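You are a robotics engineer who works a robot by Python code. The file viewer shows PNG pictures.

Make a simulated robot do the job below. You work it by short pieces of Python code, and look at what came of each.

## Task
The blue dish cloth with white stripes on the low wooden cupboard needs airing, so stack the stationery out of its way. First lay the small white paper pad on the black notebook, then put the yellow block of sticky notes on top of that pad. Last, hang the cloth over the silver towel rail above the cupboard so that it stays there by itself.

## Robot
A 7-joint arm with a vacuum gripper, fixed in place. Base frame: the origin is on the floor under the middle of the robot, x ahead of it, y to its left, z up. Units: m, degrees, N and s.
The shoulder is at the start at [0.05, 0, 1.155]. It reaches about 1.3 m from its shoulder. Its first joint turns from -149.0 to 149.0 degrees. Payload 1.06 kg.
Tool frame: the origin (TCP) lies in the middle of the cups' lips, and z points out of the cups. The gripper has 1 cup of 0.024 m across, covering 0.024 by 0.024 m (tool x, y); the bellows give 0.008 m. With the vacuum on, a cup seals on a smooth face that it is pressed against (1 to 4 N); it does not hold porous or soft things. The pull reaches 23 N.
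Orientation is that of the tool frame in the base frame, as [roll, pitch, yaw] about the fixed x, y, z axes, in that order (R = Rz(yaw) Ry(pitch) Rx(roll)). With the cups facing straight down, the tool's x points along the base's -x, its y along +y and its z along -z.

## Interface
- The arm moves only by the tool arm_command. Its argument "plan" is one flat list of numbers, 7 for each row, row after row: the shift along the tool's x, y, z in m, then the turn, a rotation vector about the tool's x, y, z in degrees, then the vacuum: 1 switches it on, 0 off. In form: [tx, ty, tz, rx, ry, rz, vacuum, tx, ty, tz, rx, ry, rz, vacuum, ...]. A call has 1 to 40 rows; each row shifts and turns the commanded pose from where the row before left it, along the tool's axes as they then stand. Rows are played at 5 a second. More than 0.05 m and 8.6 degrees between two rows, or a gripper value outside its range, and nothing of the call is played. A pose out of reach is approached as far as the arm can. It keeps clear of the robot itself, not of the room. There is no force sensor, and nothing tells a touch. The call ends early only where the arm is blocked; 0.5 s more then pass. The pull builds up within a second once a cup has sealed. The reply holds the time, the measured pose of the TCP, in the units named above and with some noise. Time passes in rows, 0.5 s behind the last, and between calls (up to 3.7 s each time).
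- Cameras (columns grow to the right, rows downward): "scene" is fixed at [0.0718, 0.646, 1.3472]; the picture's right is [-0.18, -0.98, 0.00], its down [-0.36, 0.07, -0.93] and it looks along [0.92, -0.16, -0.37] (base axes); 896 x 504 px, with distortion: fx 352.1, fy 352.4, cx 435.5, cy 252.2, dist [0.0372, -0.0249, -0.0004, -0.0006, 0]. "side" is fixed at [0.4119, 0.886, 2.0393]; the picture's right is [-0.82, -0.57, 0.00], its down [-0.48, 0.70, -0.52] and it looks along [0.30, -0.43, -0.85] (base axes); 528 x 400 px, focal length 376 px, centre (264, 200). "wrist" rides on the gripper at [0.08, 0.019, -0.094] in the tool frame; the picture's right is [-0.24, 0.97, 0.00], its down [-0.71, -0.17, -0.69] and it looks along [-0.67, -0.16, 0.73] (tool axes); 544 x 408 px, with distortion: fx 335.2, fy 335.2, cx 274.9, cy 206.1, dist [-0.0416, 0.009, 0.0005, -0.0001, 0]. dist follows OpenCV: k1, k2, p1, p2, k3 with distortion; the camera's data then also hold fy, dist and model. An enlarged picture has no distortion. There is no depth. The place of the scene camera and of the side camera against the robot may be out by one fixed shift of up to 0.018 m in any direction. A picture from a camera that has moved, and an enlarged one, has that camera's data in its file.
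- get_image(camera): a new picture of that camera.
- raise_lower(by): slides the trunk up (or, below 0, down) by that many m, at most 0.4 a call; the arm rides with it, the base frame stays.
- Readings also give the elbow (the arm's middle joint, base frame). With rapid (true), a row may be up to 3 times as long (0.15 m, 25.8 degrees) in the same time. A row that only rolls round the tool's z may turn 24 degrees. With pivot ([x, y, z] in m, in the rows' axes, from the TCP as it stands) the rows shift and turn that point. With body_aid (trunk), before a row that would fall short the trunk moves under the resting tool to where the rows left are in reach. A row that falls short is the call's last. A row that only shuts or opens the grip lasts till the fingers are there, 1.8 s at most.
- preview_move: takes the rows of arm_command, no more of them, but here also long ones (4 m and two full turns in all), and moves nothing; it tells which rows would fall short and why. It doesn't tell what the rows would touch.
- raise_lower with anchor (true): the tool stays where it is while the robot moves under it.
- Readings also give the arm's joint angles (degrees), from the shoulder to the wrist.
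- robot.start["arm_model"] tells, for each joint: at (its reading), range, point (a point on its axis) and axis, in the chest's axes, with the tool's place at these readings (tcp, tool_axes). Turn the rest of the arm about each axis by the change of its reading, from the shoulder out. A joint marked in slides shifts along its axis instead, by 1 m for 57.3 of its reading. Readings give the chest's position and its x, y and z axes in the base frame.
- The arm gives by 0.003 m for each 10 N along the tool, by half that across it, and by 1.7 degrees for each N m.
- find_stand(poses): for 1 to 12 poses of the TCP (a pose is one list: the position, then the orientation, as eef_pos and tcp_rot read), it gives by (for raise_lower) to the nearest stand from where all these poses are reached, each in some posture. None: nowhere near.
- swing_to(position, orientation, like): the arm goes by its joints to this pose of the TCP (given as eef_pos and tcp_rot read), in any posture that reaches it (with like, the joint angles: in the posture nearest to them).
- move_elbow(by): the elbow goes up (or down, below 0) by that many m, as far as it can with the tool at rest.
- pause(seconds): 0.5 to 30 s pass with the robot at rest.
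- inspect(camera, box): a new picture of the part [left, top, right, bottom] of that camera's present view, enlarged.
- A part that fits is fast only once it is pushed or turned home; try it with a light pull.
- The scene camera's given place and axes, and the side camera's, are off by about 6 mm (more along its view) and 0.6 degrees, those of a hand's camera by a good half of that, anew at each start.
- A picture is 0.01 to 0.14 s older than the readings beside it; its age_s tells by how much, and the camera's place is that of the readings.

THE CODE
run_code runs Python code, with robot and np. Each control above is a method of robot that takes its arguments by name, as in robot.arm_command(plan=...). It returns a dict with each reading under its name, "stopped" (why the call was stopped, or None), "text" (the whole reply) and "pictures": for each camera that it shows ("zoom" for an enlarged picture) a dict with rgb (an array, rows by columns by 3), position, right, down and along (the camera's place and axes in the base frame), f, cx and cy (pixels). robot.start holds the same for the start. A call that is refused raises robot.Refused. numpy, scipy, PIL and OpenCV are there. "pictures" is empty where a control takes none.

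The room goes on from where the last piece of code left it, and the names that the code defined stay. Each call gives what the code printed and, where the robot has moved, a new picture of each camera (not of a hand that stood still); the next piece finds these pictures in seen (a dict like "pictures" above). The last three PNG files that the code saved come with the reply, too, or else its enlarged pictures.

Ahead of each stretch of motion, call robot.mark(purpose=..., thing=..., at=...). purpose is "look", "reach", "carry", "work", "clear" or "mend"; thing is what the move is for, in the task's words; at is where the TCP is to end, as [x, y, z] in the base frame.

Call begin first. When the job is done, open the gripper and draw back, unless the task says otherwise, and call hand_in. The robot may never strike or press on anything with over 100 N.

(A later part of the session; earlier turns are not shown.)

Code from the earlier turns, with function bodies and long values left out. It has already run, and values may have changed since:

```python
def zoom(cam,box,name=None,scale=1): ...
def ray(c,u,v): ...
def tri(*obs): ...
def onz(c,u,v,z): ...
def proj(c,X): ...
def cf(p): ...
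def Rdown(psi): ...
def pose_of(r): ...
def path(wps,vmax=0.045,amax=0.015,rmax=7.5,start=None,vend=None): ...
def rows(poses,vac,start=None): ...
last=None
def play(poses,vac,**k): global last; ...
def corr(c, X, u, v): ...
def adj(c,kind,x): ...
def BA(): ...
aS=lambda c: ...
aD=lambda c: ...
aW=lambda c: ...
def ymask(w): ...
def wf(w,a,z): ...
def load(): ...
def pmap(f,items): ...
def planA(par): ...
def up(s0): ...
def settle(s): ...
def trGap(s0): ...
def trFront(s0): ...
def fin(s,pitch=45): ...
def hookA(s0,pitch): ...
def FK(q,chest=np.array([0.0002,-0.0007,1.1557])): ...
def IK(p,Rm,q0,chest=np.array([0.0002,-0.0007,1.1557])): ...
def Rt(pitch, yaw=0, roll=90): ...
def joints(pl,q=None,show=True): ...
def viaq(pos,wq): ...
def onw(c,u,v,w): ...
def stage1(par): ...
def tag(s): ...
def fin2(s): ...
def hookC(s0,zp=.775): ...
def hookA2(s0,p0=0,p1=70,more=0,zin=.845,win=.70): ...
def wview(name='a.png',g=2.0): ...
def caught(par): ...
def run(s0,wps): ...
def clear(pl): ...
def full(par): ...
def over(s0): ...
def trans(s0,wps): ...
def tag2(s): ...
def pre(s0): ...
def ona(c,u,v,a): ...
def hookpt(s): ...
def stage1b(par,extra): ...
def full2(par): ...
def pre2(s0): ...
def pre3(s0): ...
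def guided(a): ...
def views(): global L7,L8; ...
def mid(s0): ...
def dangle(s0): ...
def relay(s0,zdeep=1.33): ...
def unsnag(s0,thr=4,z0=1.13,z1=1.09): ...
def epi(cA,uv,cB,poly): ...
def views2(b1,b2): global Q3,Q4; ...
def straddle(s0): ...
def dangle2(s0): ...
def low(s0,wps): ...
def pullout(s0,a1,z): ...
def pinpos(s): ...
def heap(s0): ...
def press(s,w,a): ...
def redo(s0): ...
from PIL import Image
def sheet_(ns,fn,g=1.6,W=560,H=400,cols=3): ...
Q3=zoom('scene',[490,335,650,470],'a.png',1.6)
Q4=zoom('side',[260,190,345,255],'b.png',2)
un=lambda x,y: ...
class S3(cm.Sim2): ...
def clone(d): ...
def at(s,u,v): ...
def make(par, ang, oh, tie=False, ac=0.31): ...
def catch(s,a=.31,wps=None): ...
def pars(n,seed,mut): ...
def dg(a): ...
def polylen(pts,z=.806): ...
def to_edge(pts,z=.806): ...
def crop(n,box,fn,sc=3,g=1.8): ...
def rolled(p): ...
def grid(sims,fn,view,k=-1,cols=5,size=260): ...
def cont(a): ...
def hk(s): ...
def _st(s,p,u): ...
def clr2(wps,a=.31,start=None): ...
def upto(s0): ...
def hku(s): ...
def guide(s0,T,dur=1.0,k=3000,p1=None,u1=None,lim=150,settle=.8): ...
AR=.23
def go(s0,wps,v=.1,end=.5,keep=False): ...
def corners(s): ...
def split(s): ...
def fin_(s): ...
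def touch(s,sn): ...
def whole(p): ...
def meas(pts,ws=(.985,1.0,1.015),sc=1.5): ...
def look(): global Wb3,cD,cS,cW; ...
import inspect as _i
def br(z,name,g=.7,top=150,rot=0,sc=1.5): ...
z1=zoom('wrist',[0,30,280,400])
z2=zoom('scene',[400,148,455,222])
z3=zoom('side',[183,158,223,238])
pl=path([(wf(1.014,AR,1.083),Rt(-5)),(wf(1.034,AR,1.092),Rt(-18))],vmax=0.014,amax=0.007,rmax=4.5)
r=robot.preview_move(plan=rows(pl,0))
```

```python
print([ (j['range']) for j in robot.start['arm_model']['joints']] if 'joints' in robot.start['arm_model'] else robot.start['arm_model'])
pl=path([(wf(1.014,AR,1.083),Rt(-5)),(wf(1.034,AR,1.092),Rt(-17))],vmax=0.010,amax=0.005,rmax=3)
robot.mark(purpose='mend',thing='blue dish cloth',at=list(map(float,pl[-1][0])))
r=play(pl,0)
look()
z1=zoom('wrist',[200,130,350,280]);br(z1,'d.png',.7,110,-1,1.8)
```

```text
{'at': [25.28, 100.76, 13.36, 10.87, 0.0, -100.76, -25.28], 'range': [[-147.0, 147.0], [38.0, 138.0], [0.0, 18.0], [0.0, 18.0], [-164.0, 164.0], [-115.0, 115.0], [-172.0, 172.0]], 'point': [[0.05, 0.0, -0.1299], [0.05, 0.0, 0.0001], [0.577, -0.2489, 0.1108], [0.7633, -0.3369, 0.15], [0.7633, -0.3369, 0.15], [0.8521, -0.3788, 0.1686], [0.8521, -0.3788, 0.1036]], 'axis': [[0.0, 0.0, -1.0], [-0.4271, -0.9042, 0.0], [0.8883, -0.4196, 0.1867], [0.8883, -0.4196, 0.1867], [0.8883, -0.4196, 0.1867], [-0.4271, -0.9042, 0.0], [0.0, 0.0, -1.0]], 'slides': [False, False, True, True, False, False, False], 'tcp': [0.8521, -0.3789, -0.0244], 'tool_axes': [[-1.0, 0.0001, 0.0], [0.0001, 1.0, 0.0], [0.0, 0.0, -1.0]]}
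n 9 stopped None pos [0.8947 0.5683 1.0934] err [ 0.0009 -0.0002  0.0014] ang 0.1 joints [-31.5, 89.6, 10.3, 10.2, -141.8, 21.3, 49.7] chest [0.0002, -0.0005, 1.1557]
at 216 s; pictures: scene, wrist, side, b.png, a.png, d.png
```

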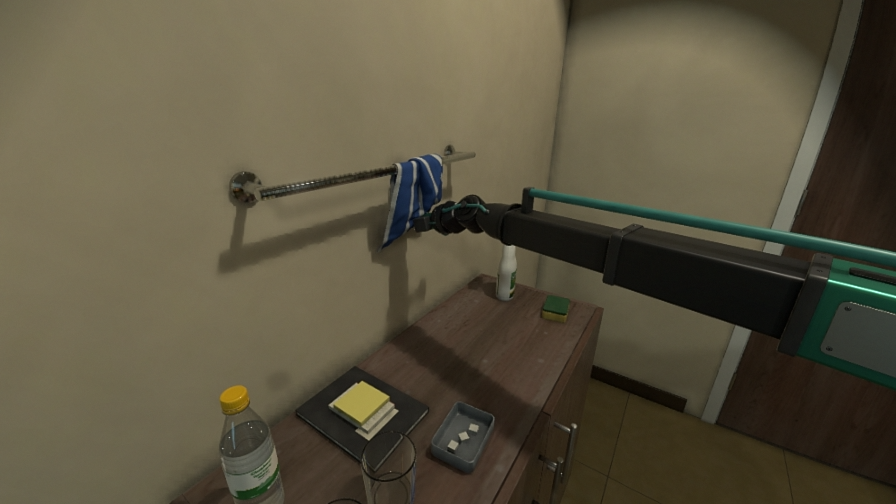

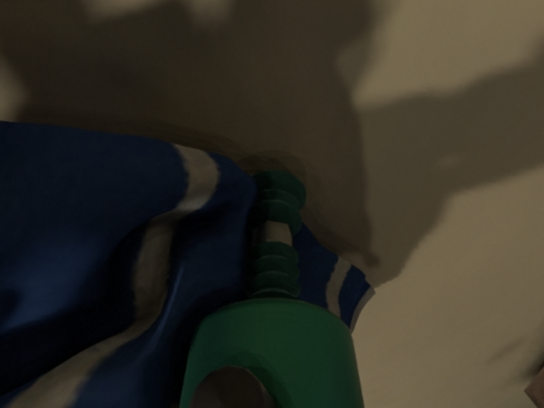

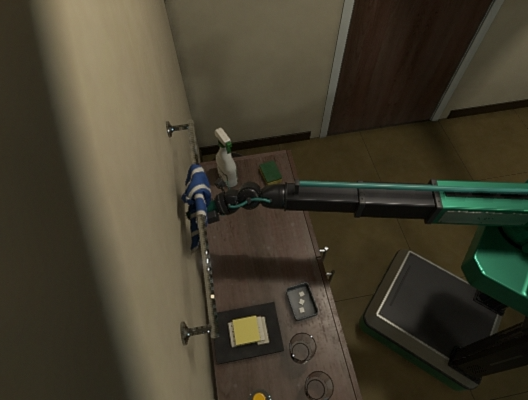

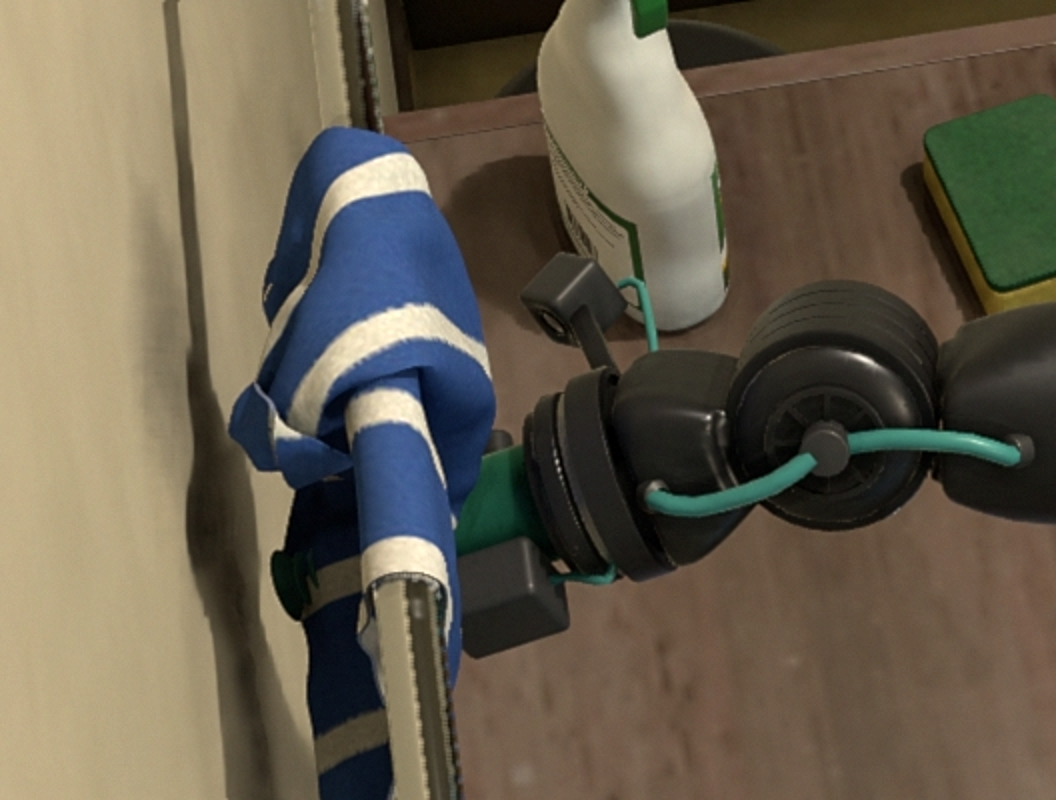

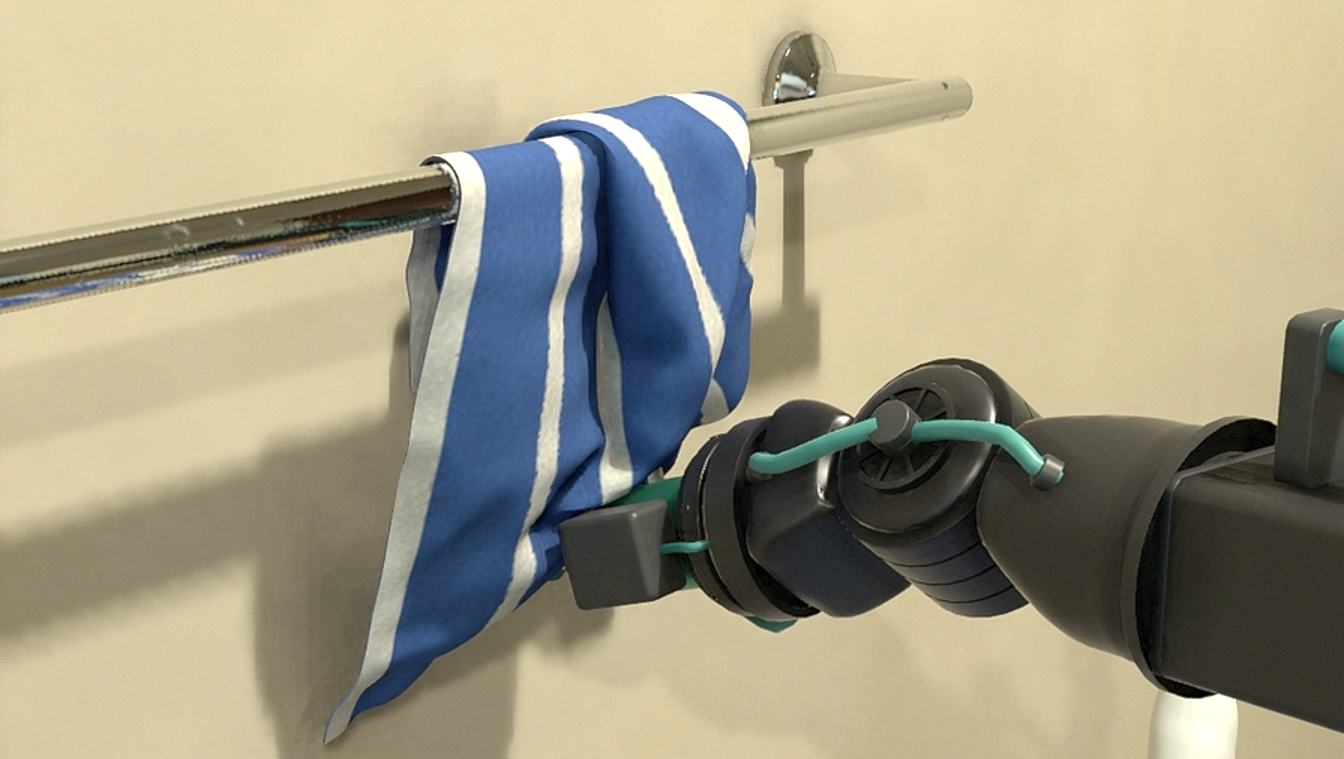

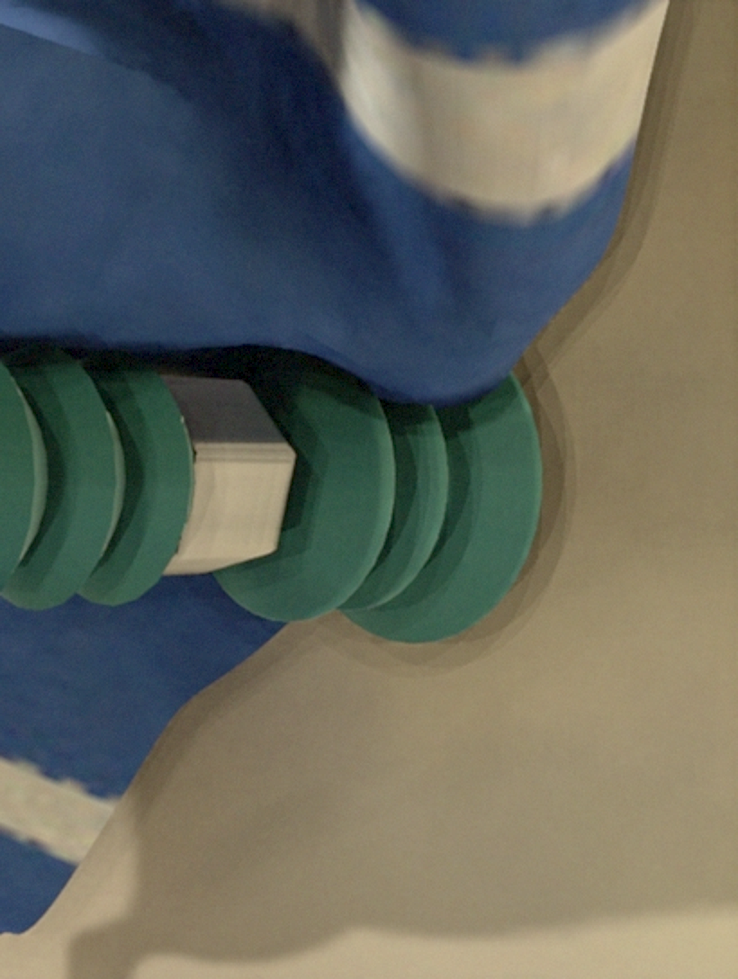

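```python
z3=zoom('side',[184,204,204,224]);br(z3,'b.png',.55,120,0,2.2)
z1=zoom('wrist',[225,150,315,240]);br(z1,'d.png',.6,80,-1,1.8)
```

```text
at 216 s; pictures: b.png, d.png
```

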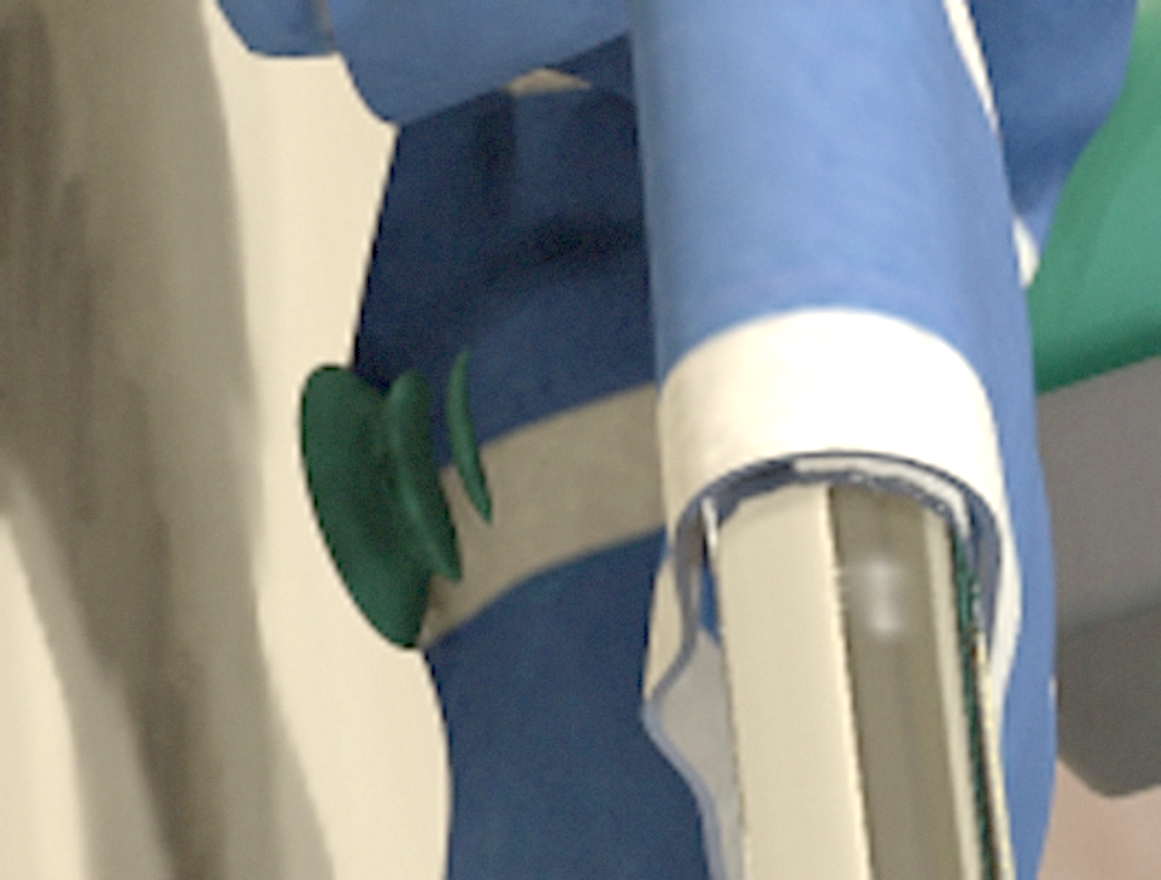

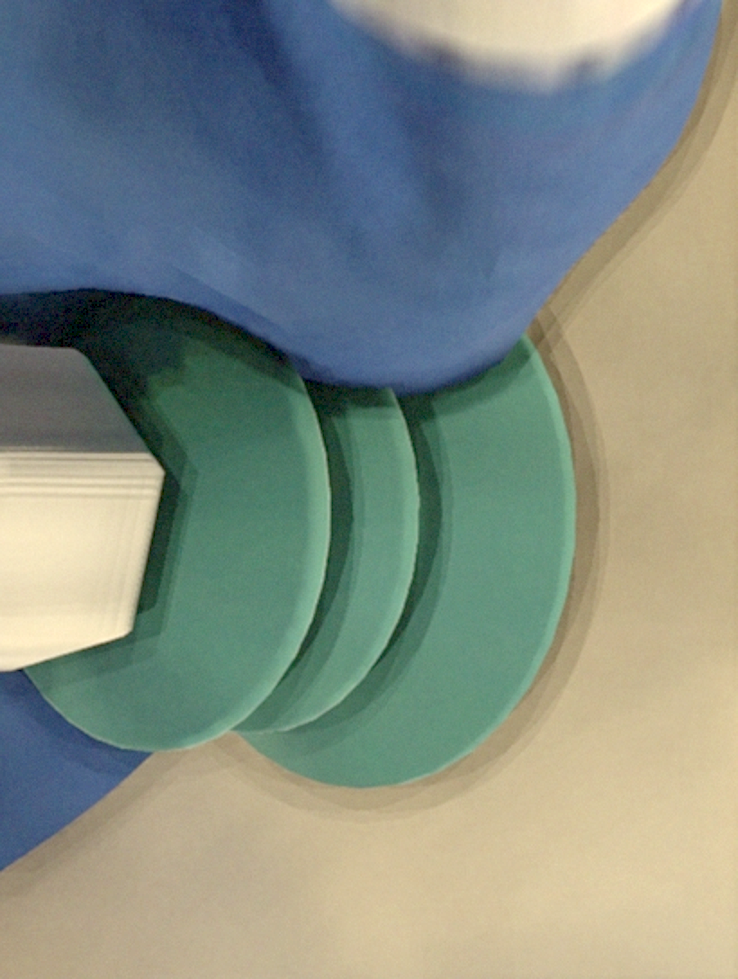

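```python
Q3_0,Q4_0=Q3,Q4
pl=path([(wf(1.035,AR,1.080),Rt(-17))],vmax=0.005,amax=0.004,rmax=3)
robot.mark(purpose='mend',thing='blue dish cloth',at=list(map(float,pl[-1][0])))
r=play(pl,0)
look()
z3=zoom('side',[184,204,204,224]);br(z3,'b.png',.55,120,0,2.2)
z1=zoom('wrist',[200,130,350,280]);br(z1,'d.png',.7,110,-1,1.8)
```

```text
n 3 stopped None pos [0.8947 0.5688 1.081 ] err [ 0.0002 -0.0004  0.001 ] ang 0.14 joints [-31.5, 88.8, 10.3, 10.2, -140.5, 20.6, 48.2] chest [0.0002, -0.0005, 1.1557]
at 217 s; pictures: scene, wrist, side, a.png, b.png, d.png
```

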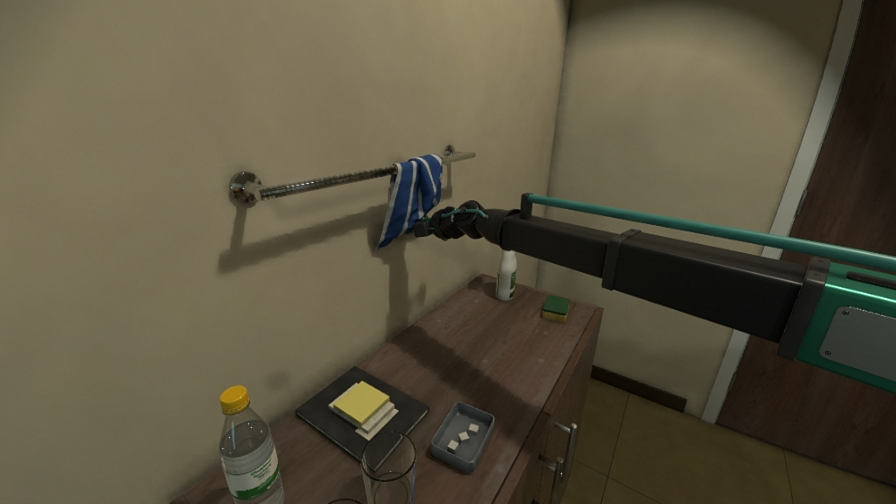

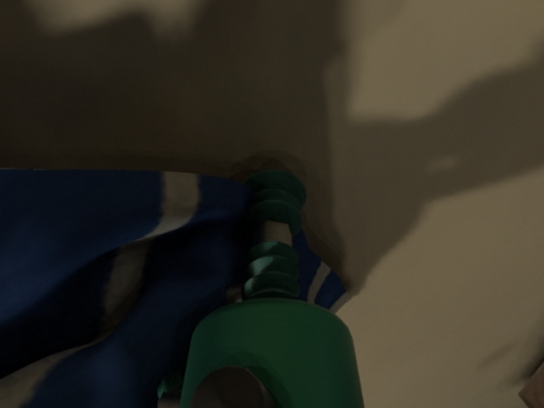

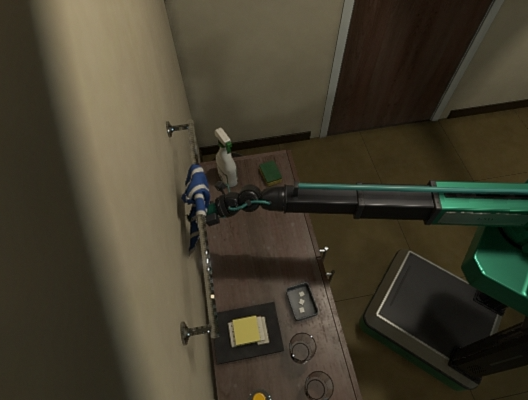

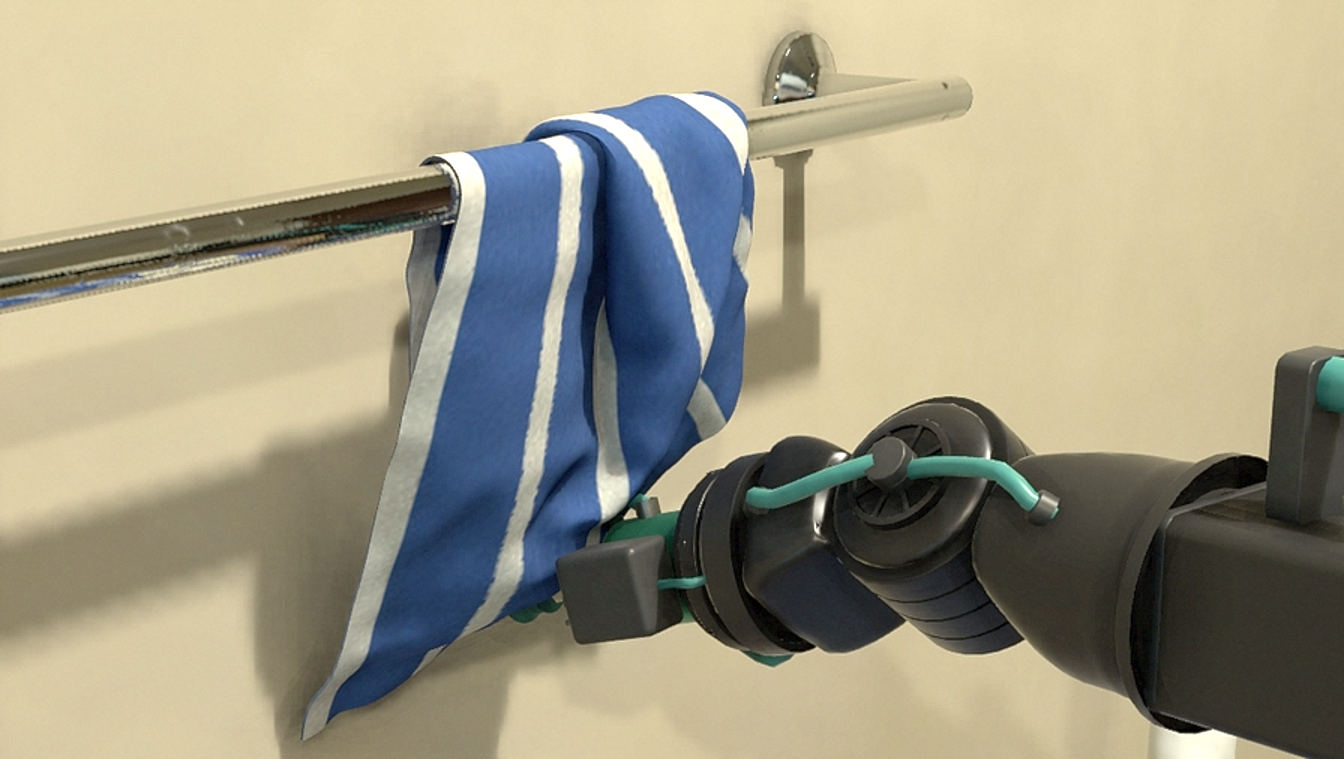

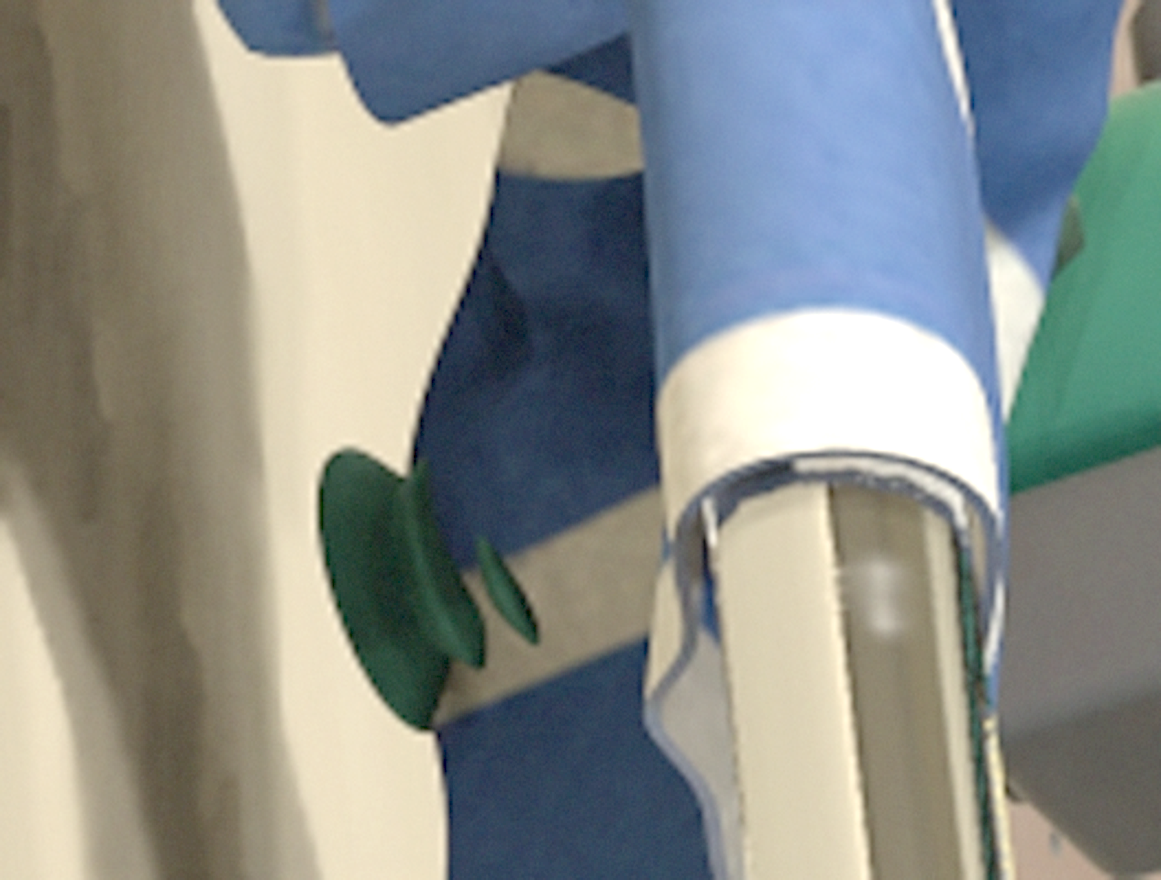

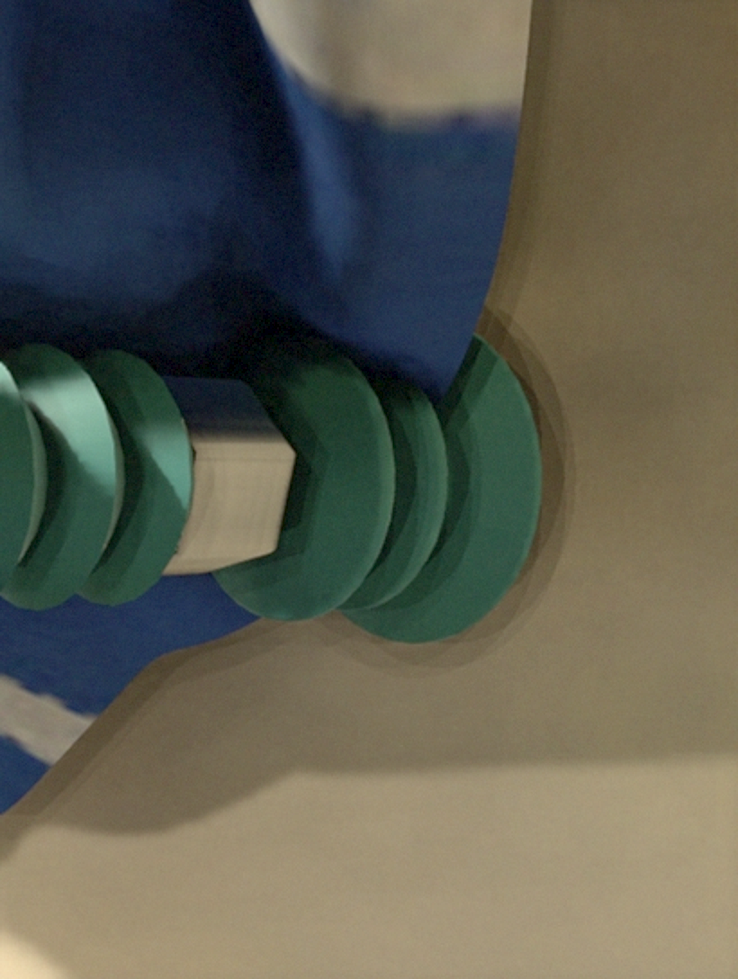

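```python
Q3_1,Q4_1=Q3,Q4
pl=path([(wf(1.036,AR,1.070),Rt(-17))],vmax=0.005,amax=0.003,rmax=3)
robot.mark(purpose='mend',thing='blue dish cloth',at=list(map(float,pl[-1][0])))
r=play(pl,0)
look()
z3=zoom('side',[184,204,204,224]);br(z3,'b.png',.55,120,0,2.2)
z1=zoom('wrist',[200,130,350,280]);br(z1,'d.png',.7,110,-1,1.8)
```

```text
n 3 stopped None pos [0.8967 0.5699 1.0714] err [ 0.0015 -0.      0.0014] ang 0.17 joints [-31.5, 88.1, 10.3, 10.3, -139.3, 20.1, 47.0] chest [0.0002, -0.0006, 1.1557]
at 219 s; pictures: scene, wrist, side, a.png, b.png, d.png
```

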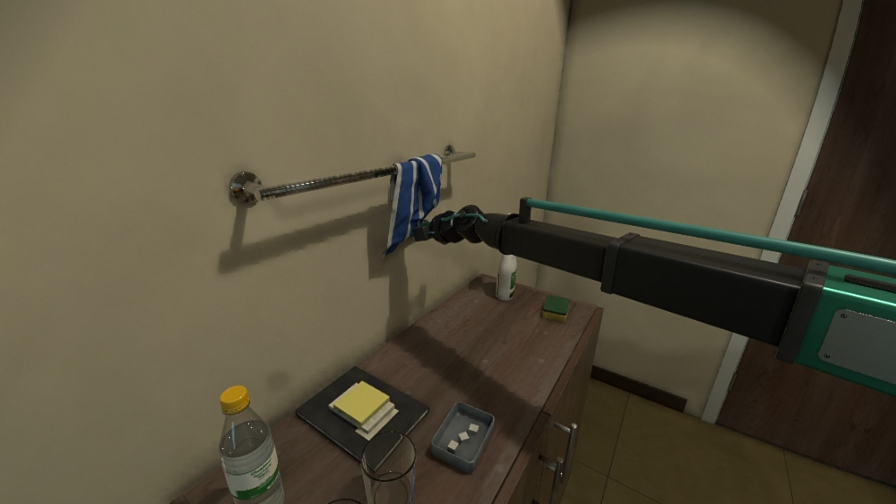

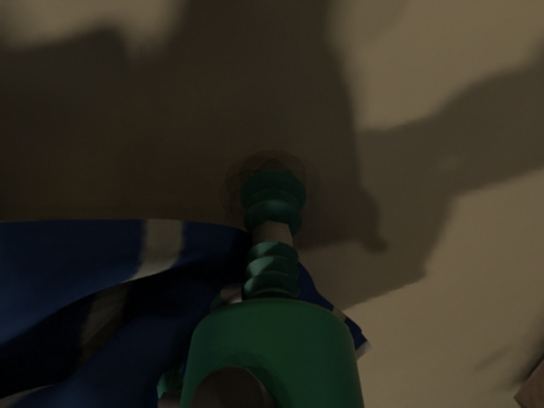

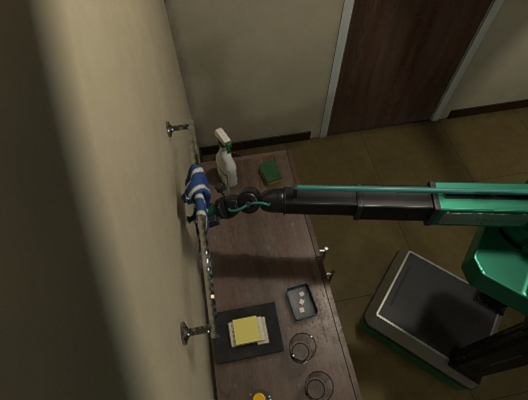

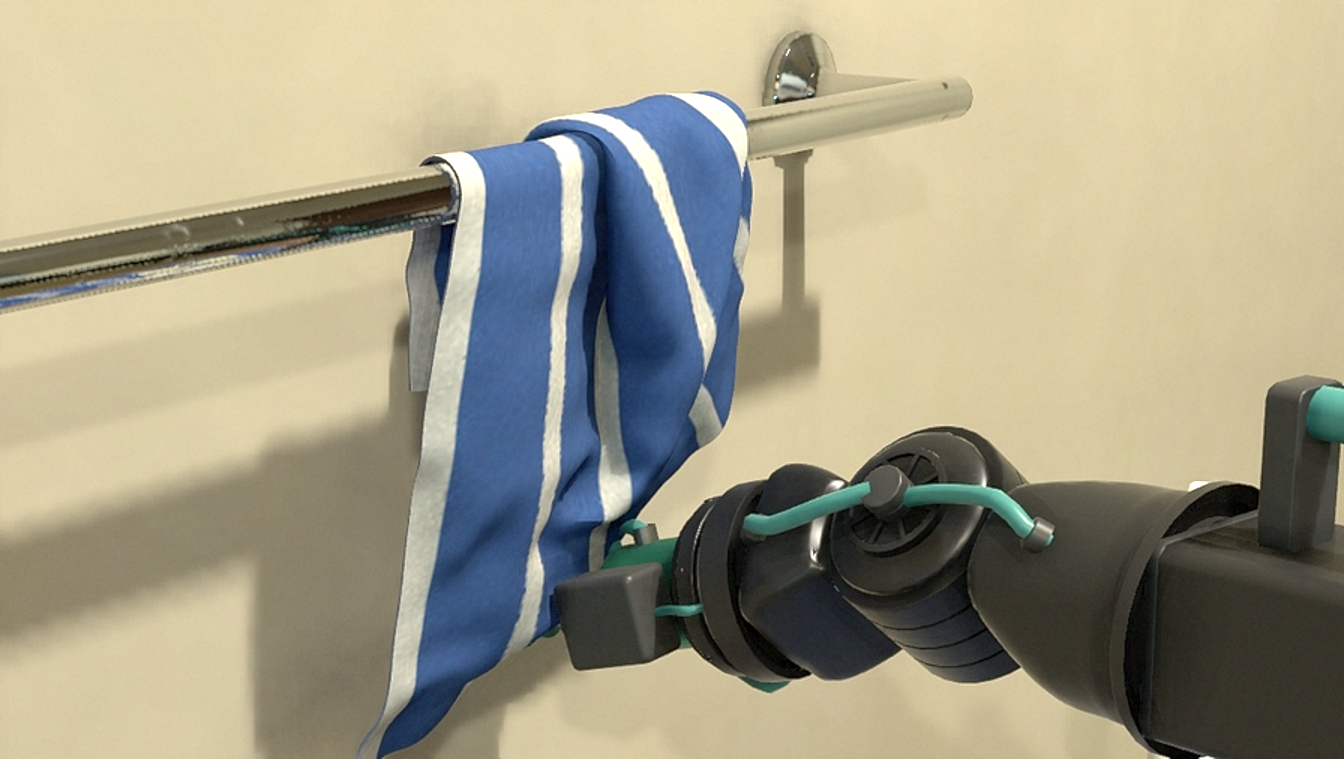

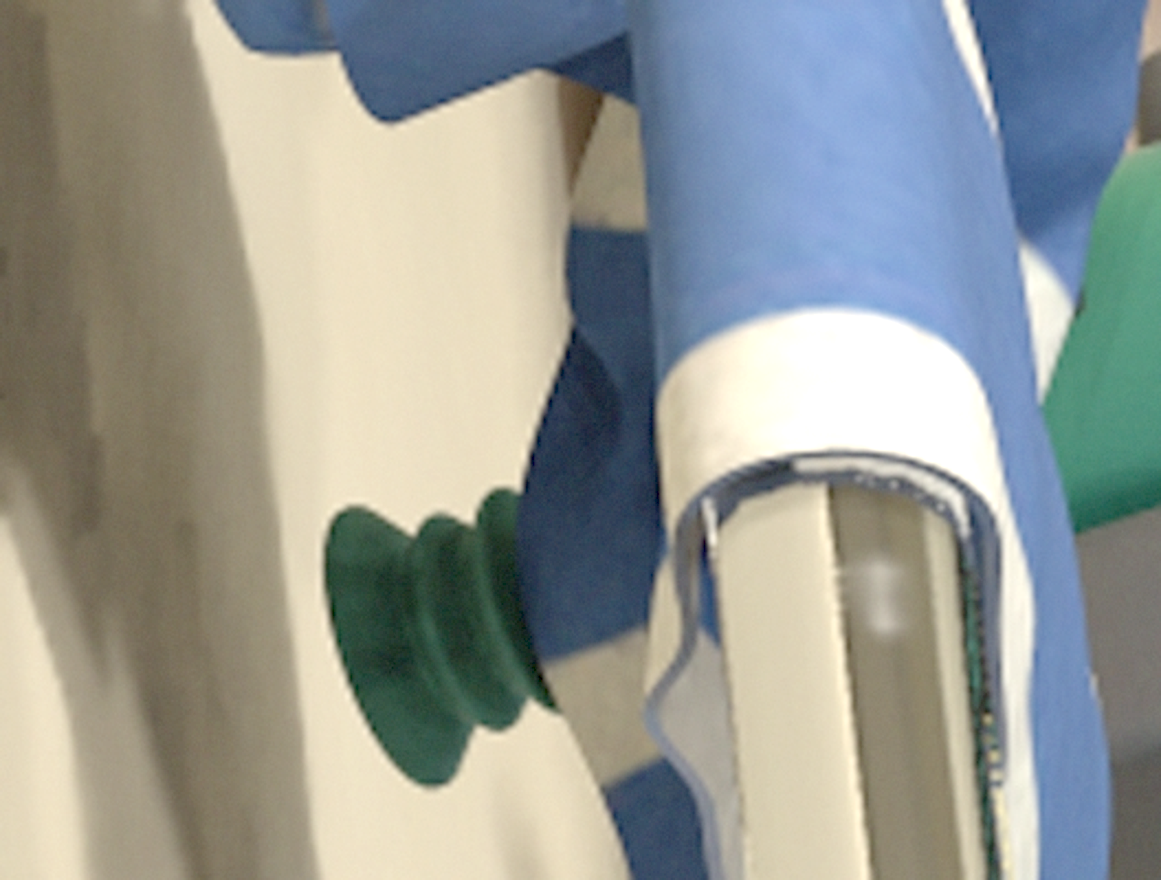

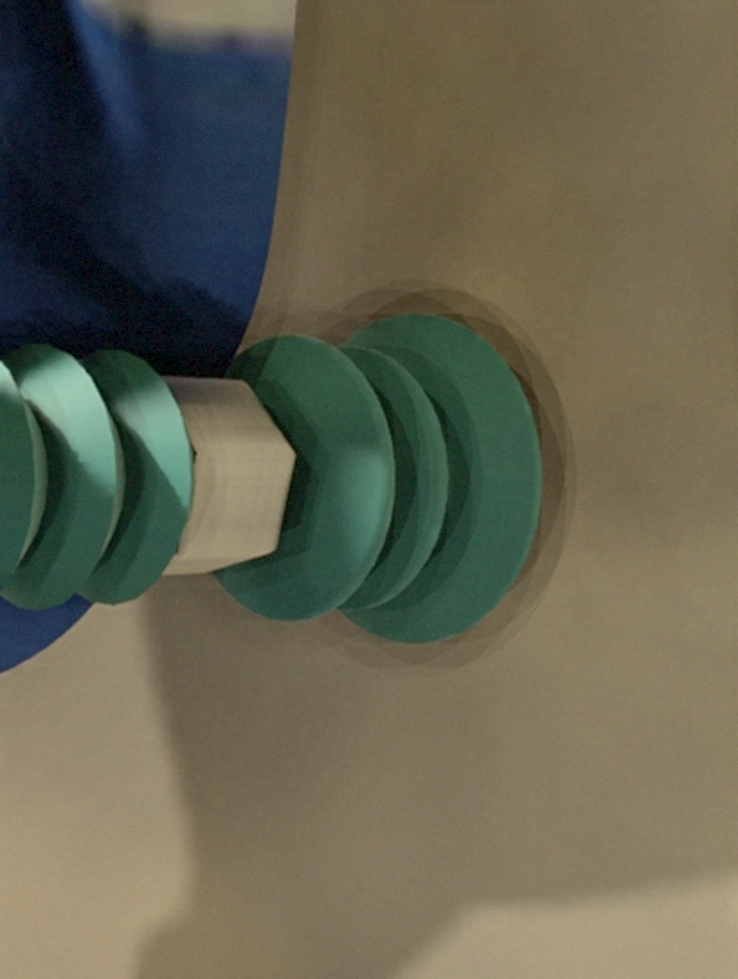

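```python
Q3_2,Q4_2=Q3,Q4
pl=path([(wf(1.034,AR,1.05),Rt(-14)),(wf(1.028,AR+.005,1.022),Rt(-8))],vmax=0.007,amax=0.004,rmax=2)
joints(pl);print(clear(pl))
robot.mark(purpose='clear',thing='blue dish cloth',at=list(map(float,pl[-1][0])))
r=play(pl,0)
look()
```

```text
[1.036 0.23  1.066] [ -32.   88.   11.    9. -138.   19.   45.]
[1.035 0.23  1.059] [ -32.   87.   11.    9. -134.   18.   42.]
[1.034 0.23  1.052] [ -32.   86.   11.    9. -129.   17.   37.]
[1.033 0.23  1.046] [ -32.   85.   11.    9. -123.   16.   31.]
[1.032 0.231 1.039] [ -31.   85.   11.    9. -116.   15.   24.]
[1.031 0.232 1.032] [ -31.   84.   11.    9. -108.   14.   16.]
[1.029 0.234 1.026] [-31.  83.  11.   9. -99.  14.   7.]
[1.028 0.235 1.022] [-31.  83.  11.   9. -93.  14.   2.]
[0.1924 0.0478 0.1076]
n 8 stopped None pos [0.8943 0.5617 1.0215] err [ 0.0012  0.001  -0.0005] ang 0.22 joints [-31.0, 82.7, 10.2, 10.1, -92.9, 14.0, 1.1] chest [0.0003, -0.0005, 1.1557]
at 221 s; pictures: scene, wrist, side, c.png, b.png, a.png
```

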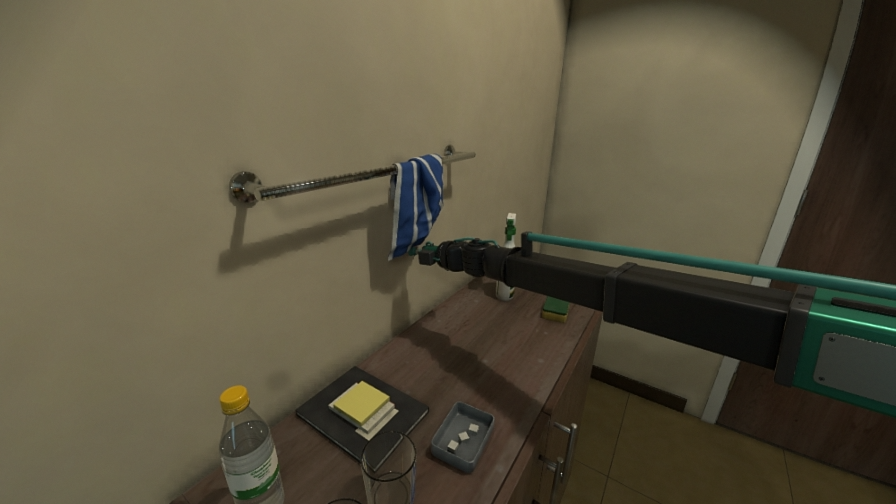

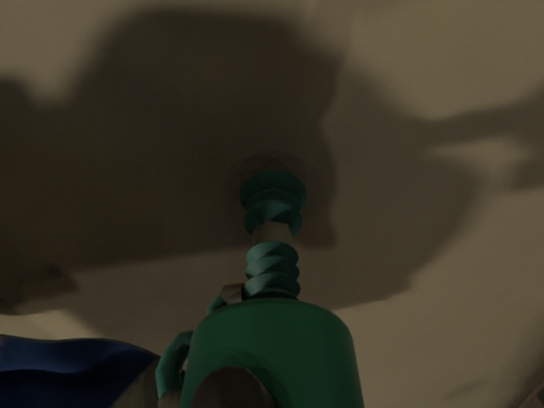

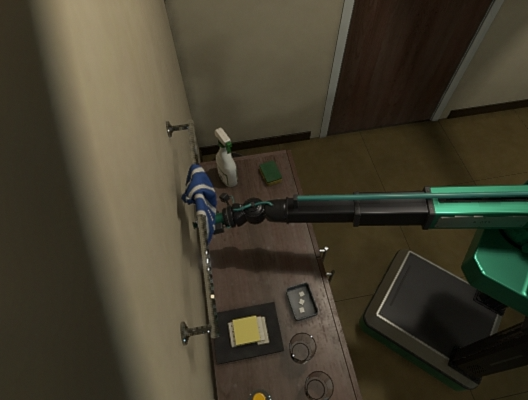

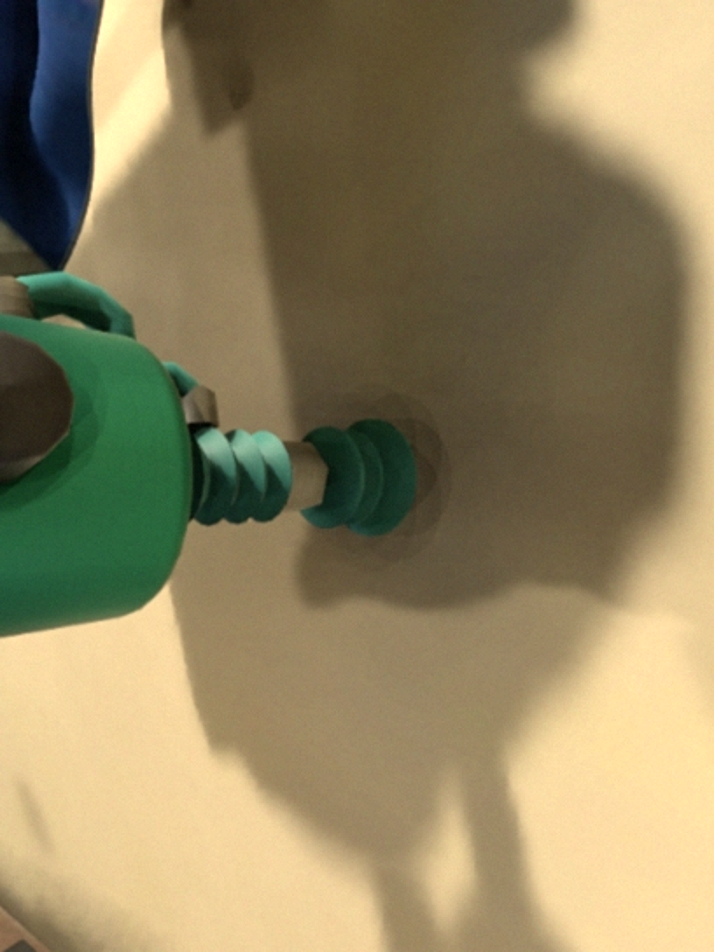

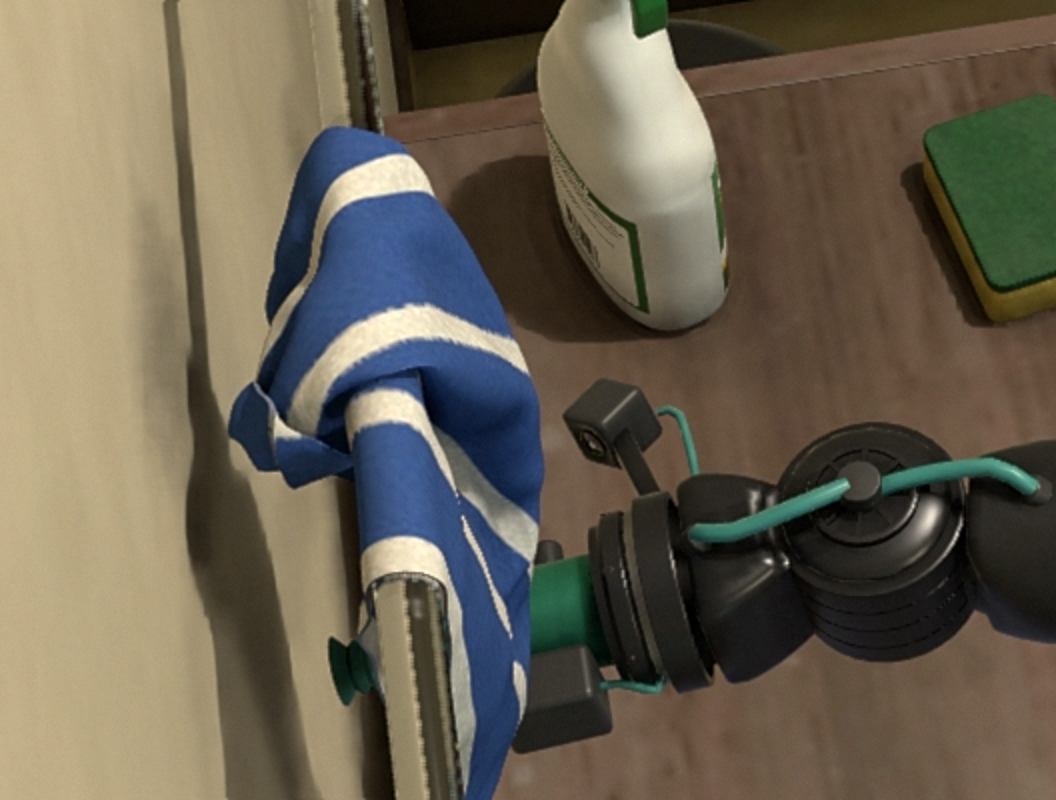

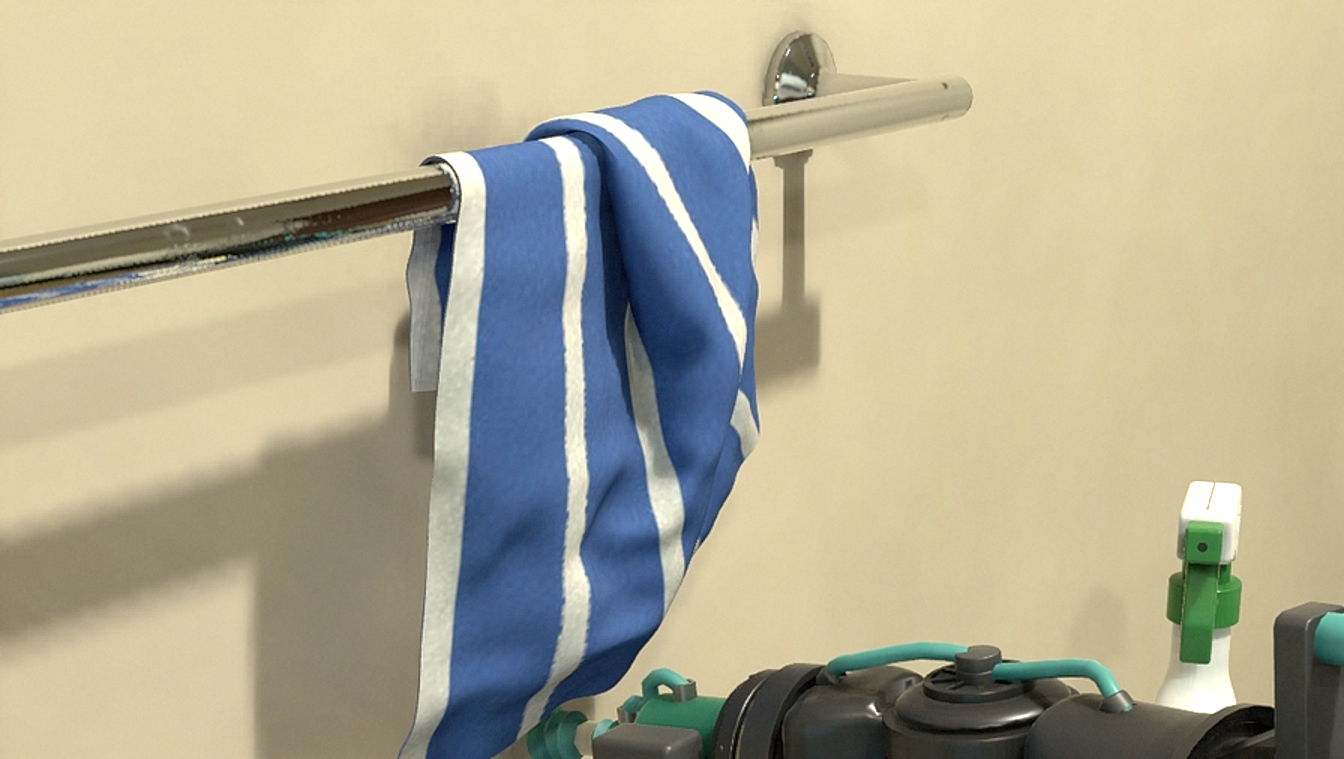

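```python
import cv2
A3,A4=Q3,Q4
r=robot.pause(seconds=8);last=r
look()
def shift(a,b,box):
    x0,y0,x1,y1=box
    g=lambda q:cv2.GaussianBlur(cv2.cvtColor(q['rgb'],cv2.COLOR_RGB2GRAY).astype(np.float32),(0,0),1.2)
    ga,gb=g(a),g(b)
    p=cv2.goodFeaturesToTrack(ga[y0:y1,x0:x1],6,0.05,5)+np.float32([x0,y0])
    n=lambda v:np.clip(v*1.8,0,255).astype(np.uint8)
    q,st,_=cv2.calcOpticalFlowPyrLK(n(ga),n(gb),p,None,winSize=(15,15),maxLevel=2)
    return np.round(np.c_[p[:,0],(q-p)[:,0]],2)
print('RL corner',shift(A3,Q3,(265,245,295,270)))
print('curl',shift(A4,Q4,(108,185,170,250)))
z=zoom('scene',[375,215,455,275]);br(z,'c.png',.7,140,0,1.3)
```

```text
RL corner [[289.   260.     1.98   0.07]
 [275.   260.     0.48   0.19]
 [276.   251.     0.08   7.75]
 [293.   266.     2.12  -0.06]]
curl [[138.   210.    -0.03  -0.02]
 [149.   217.     0.01  -0.  ]
 [137.   218.    -0.03  -0.03]
 [127.   192.    -0.02  -0.07]
 [115.   221.    -0.19  -0.17]
 [139.   236.    -0.01  -0.02]]
at 229 s; pictures: scene, wrist, side, b.png, a.png, c.png
```

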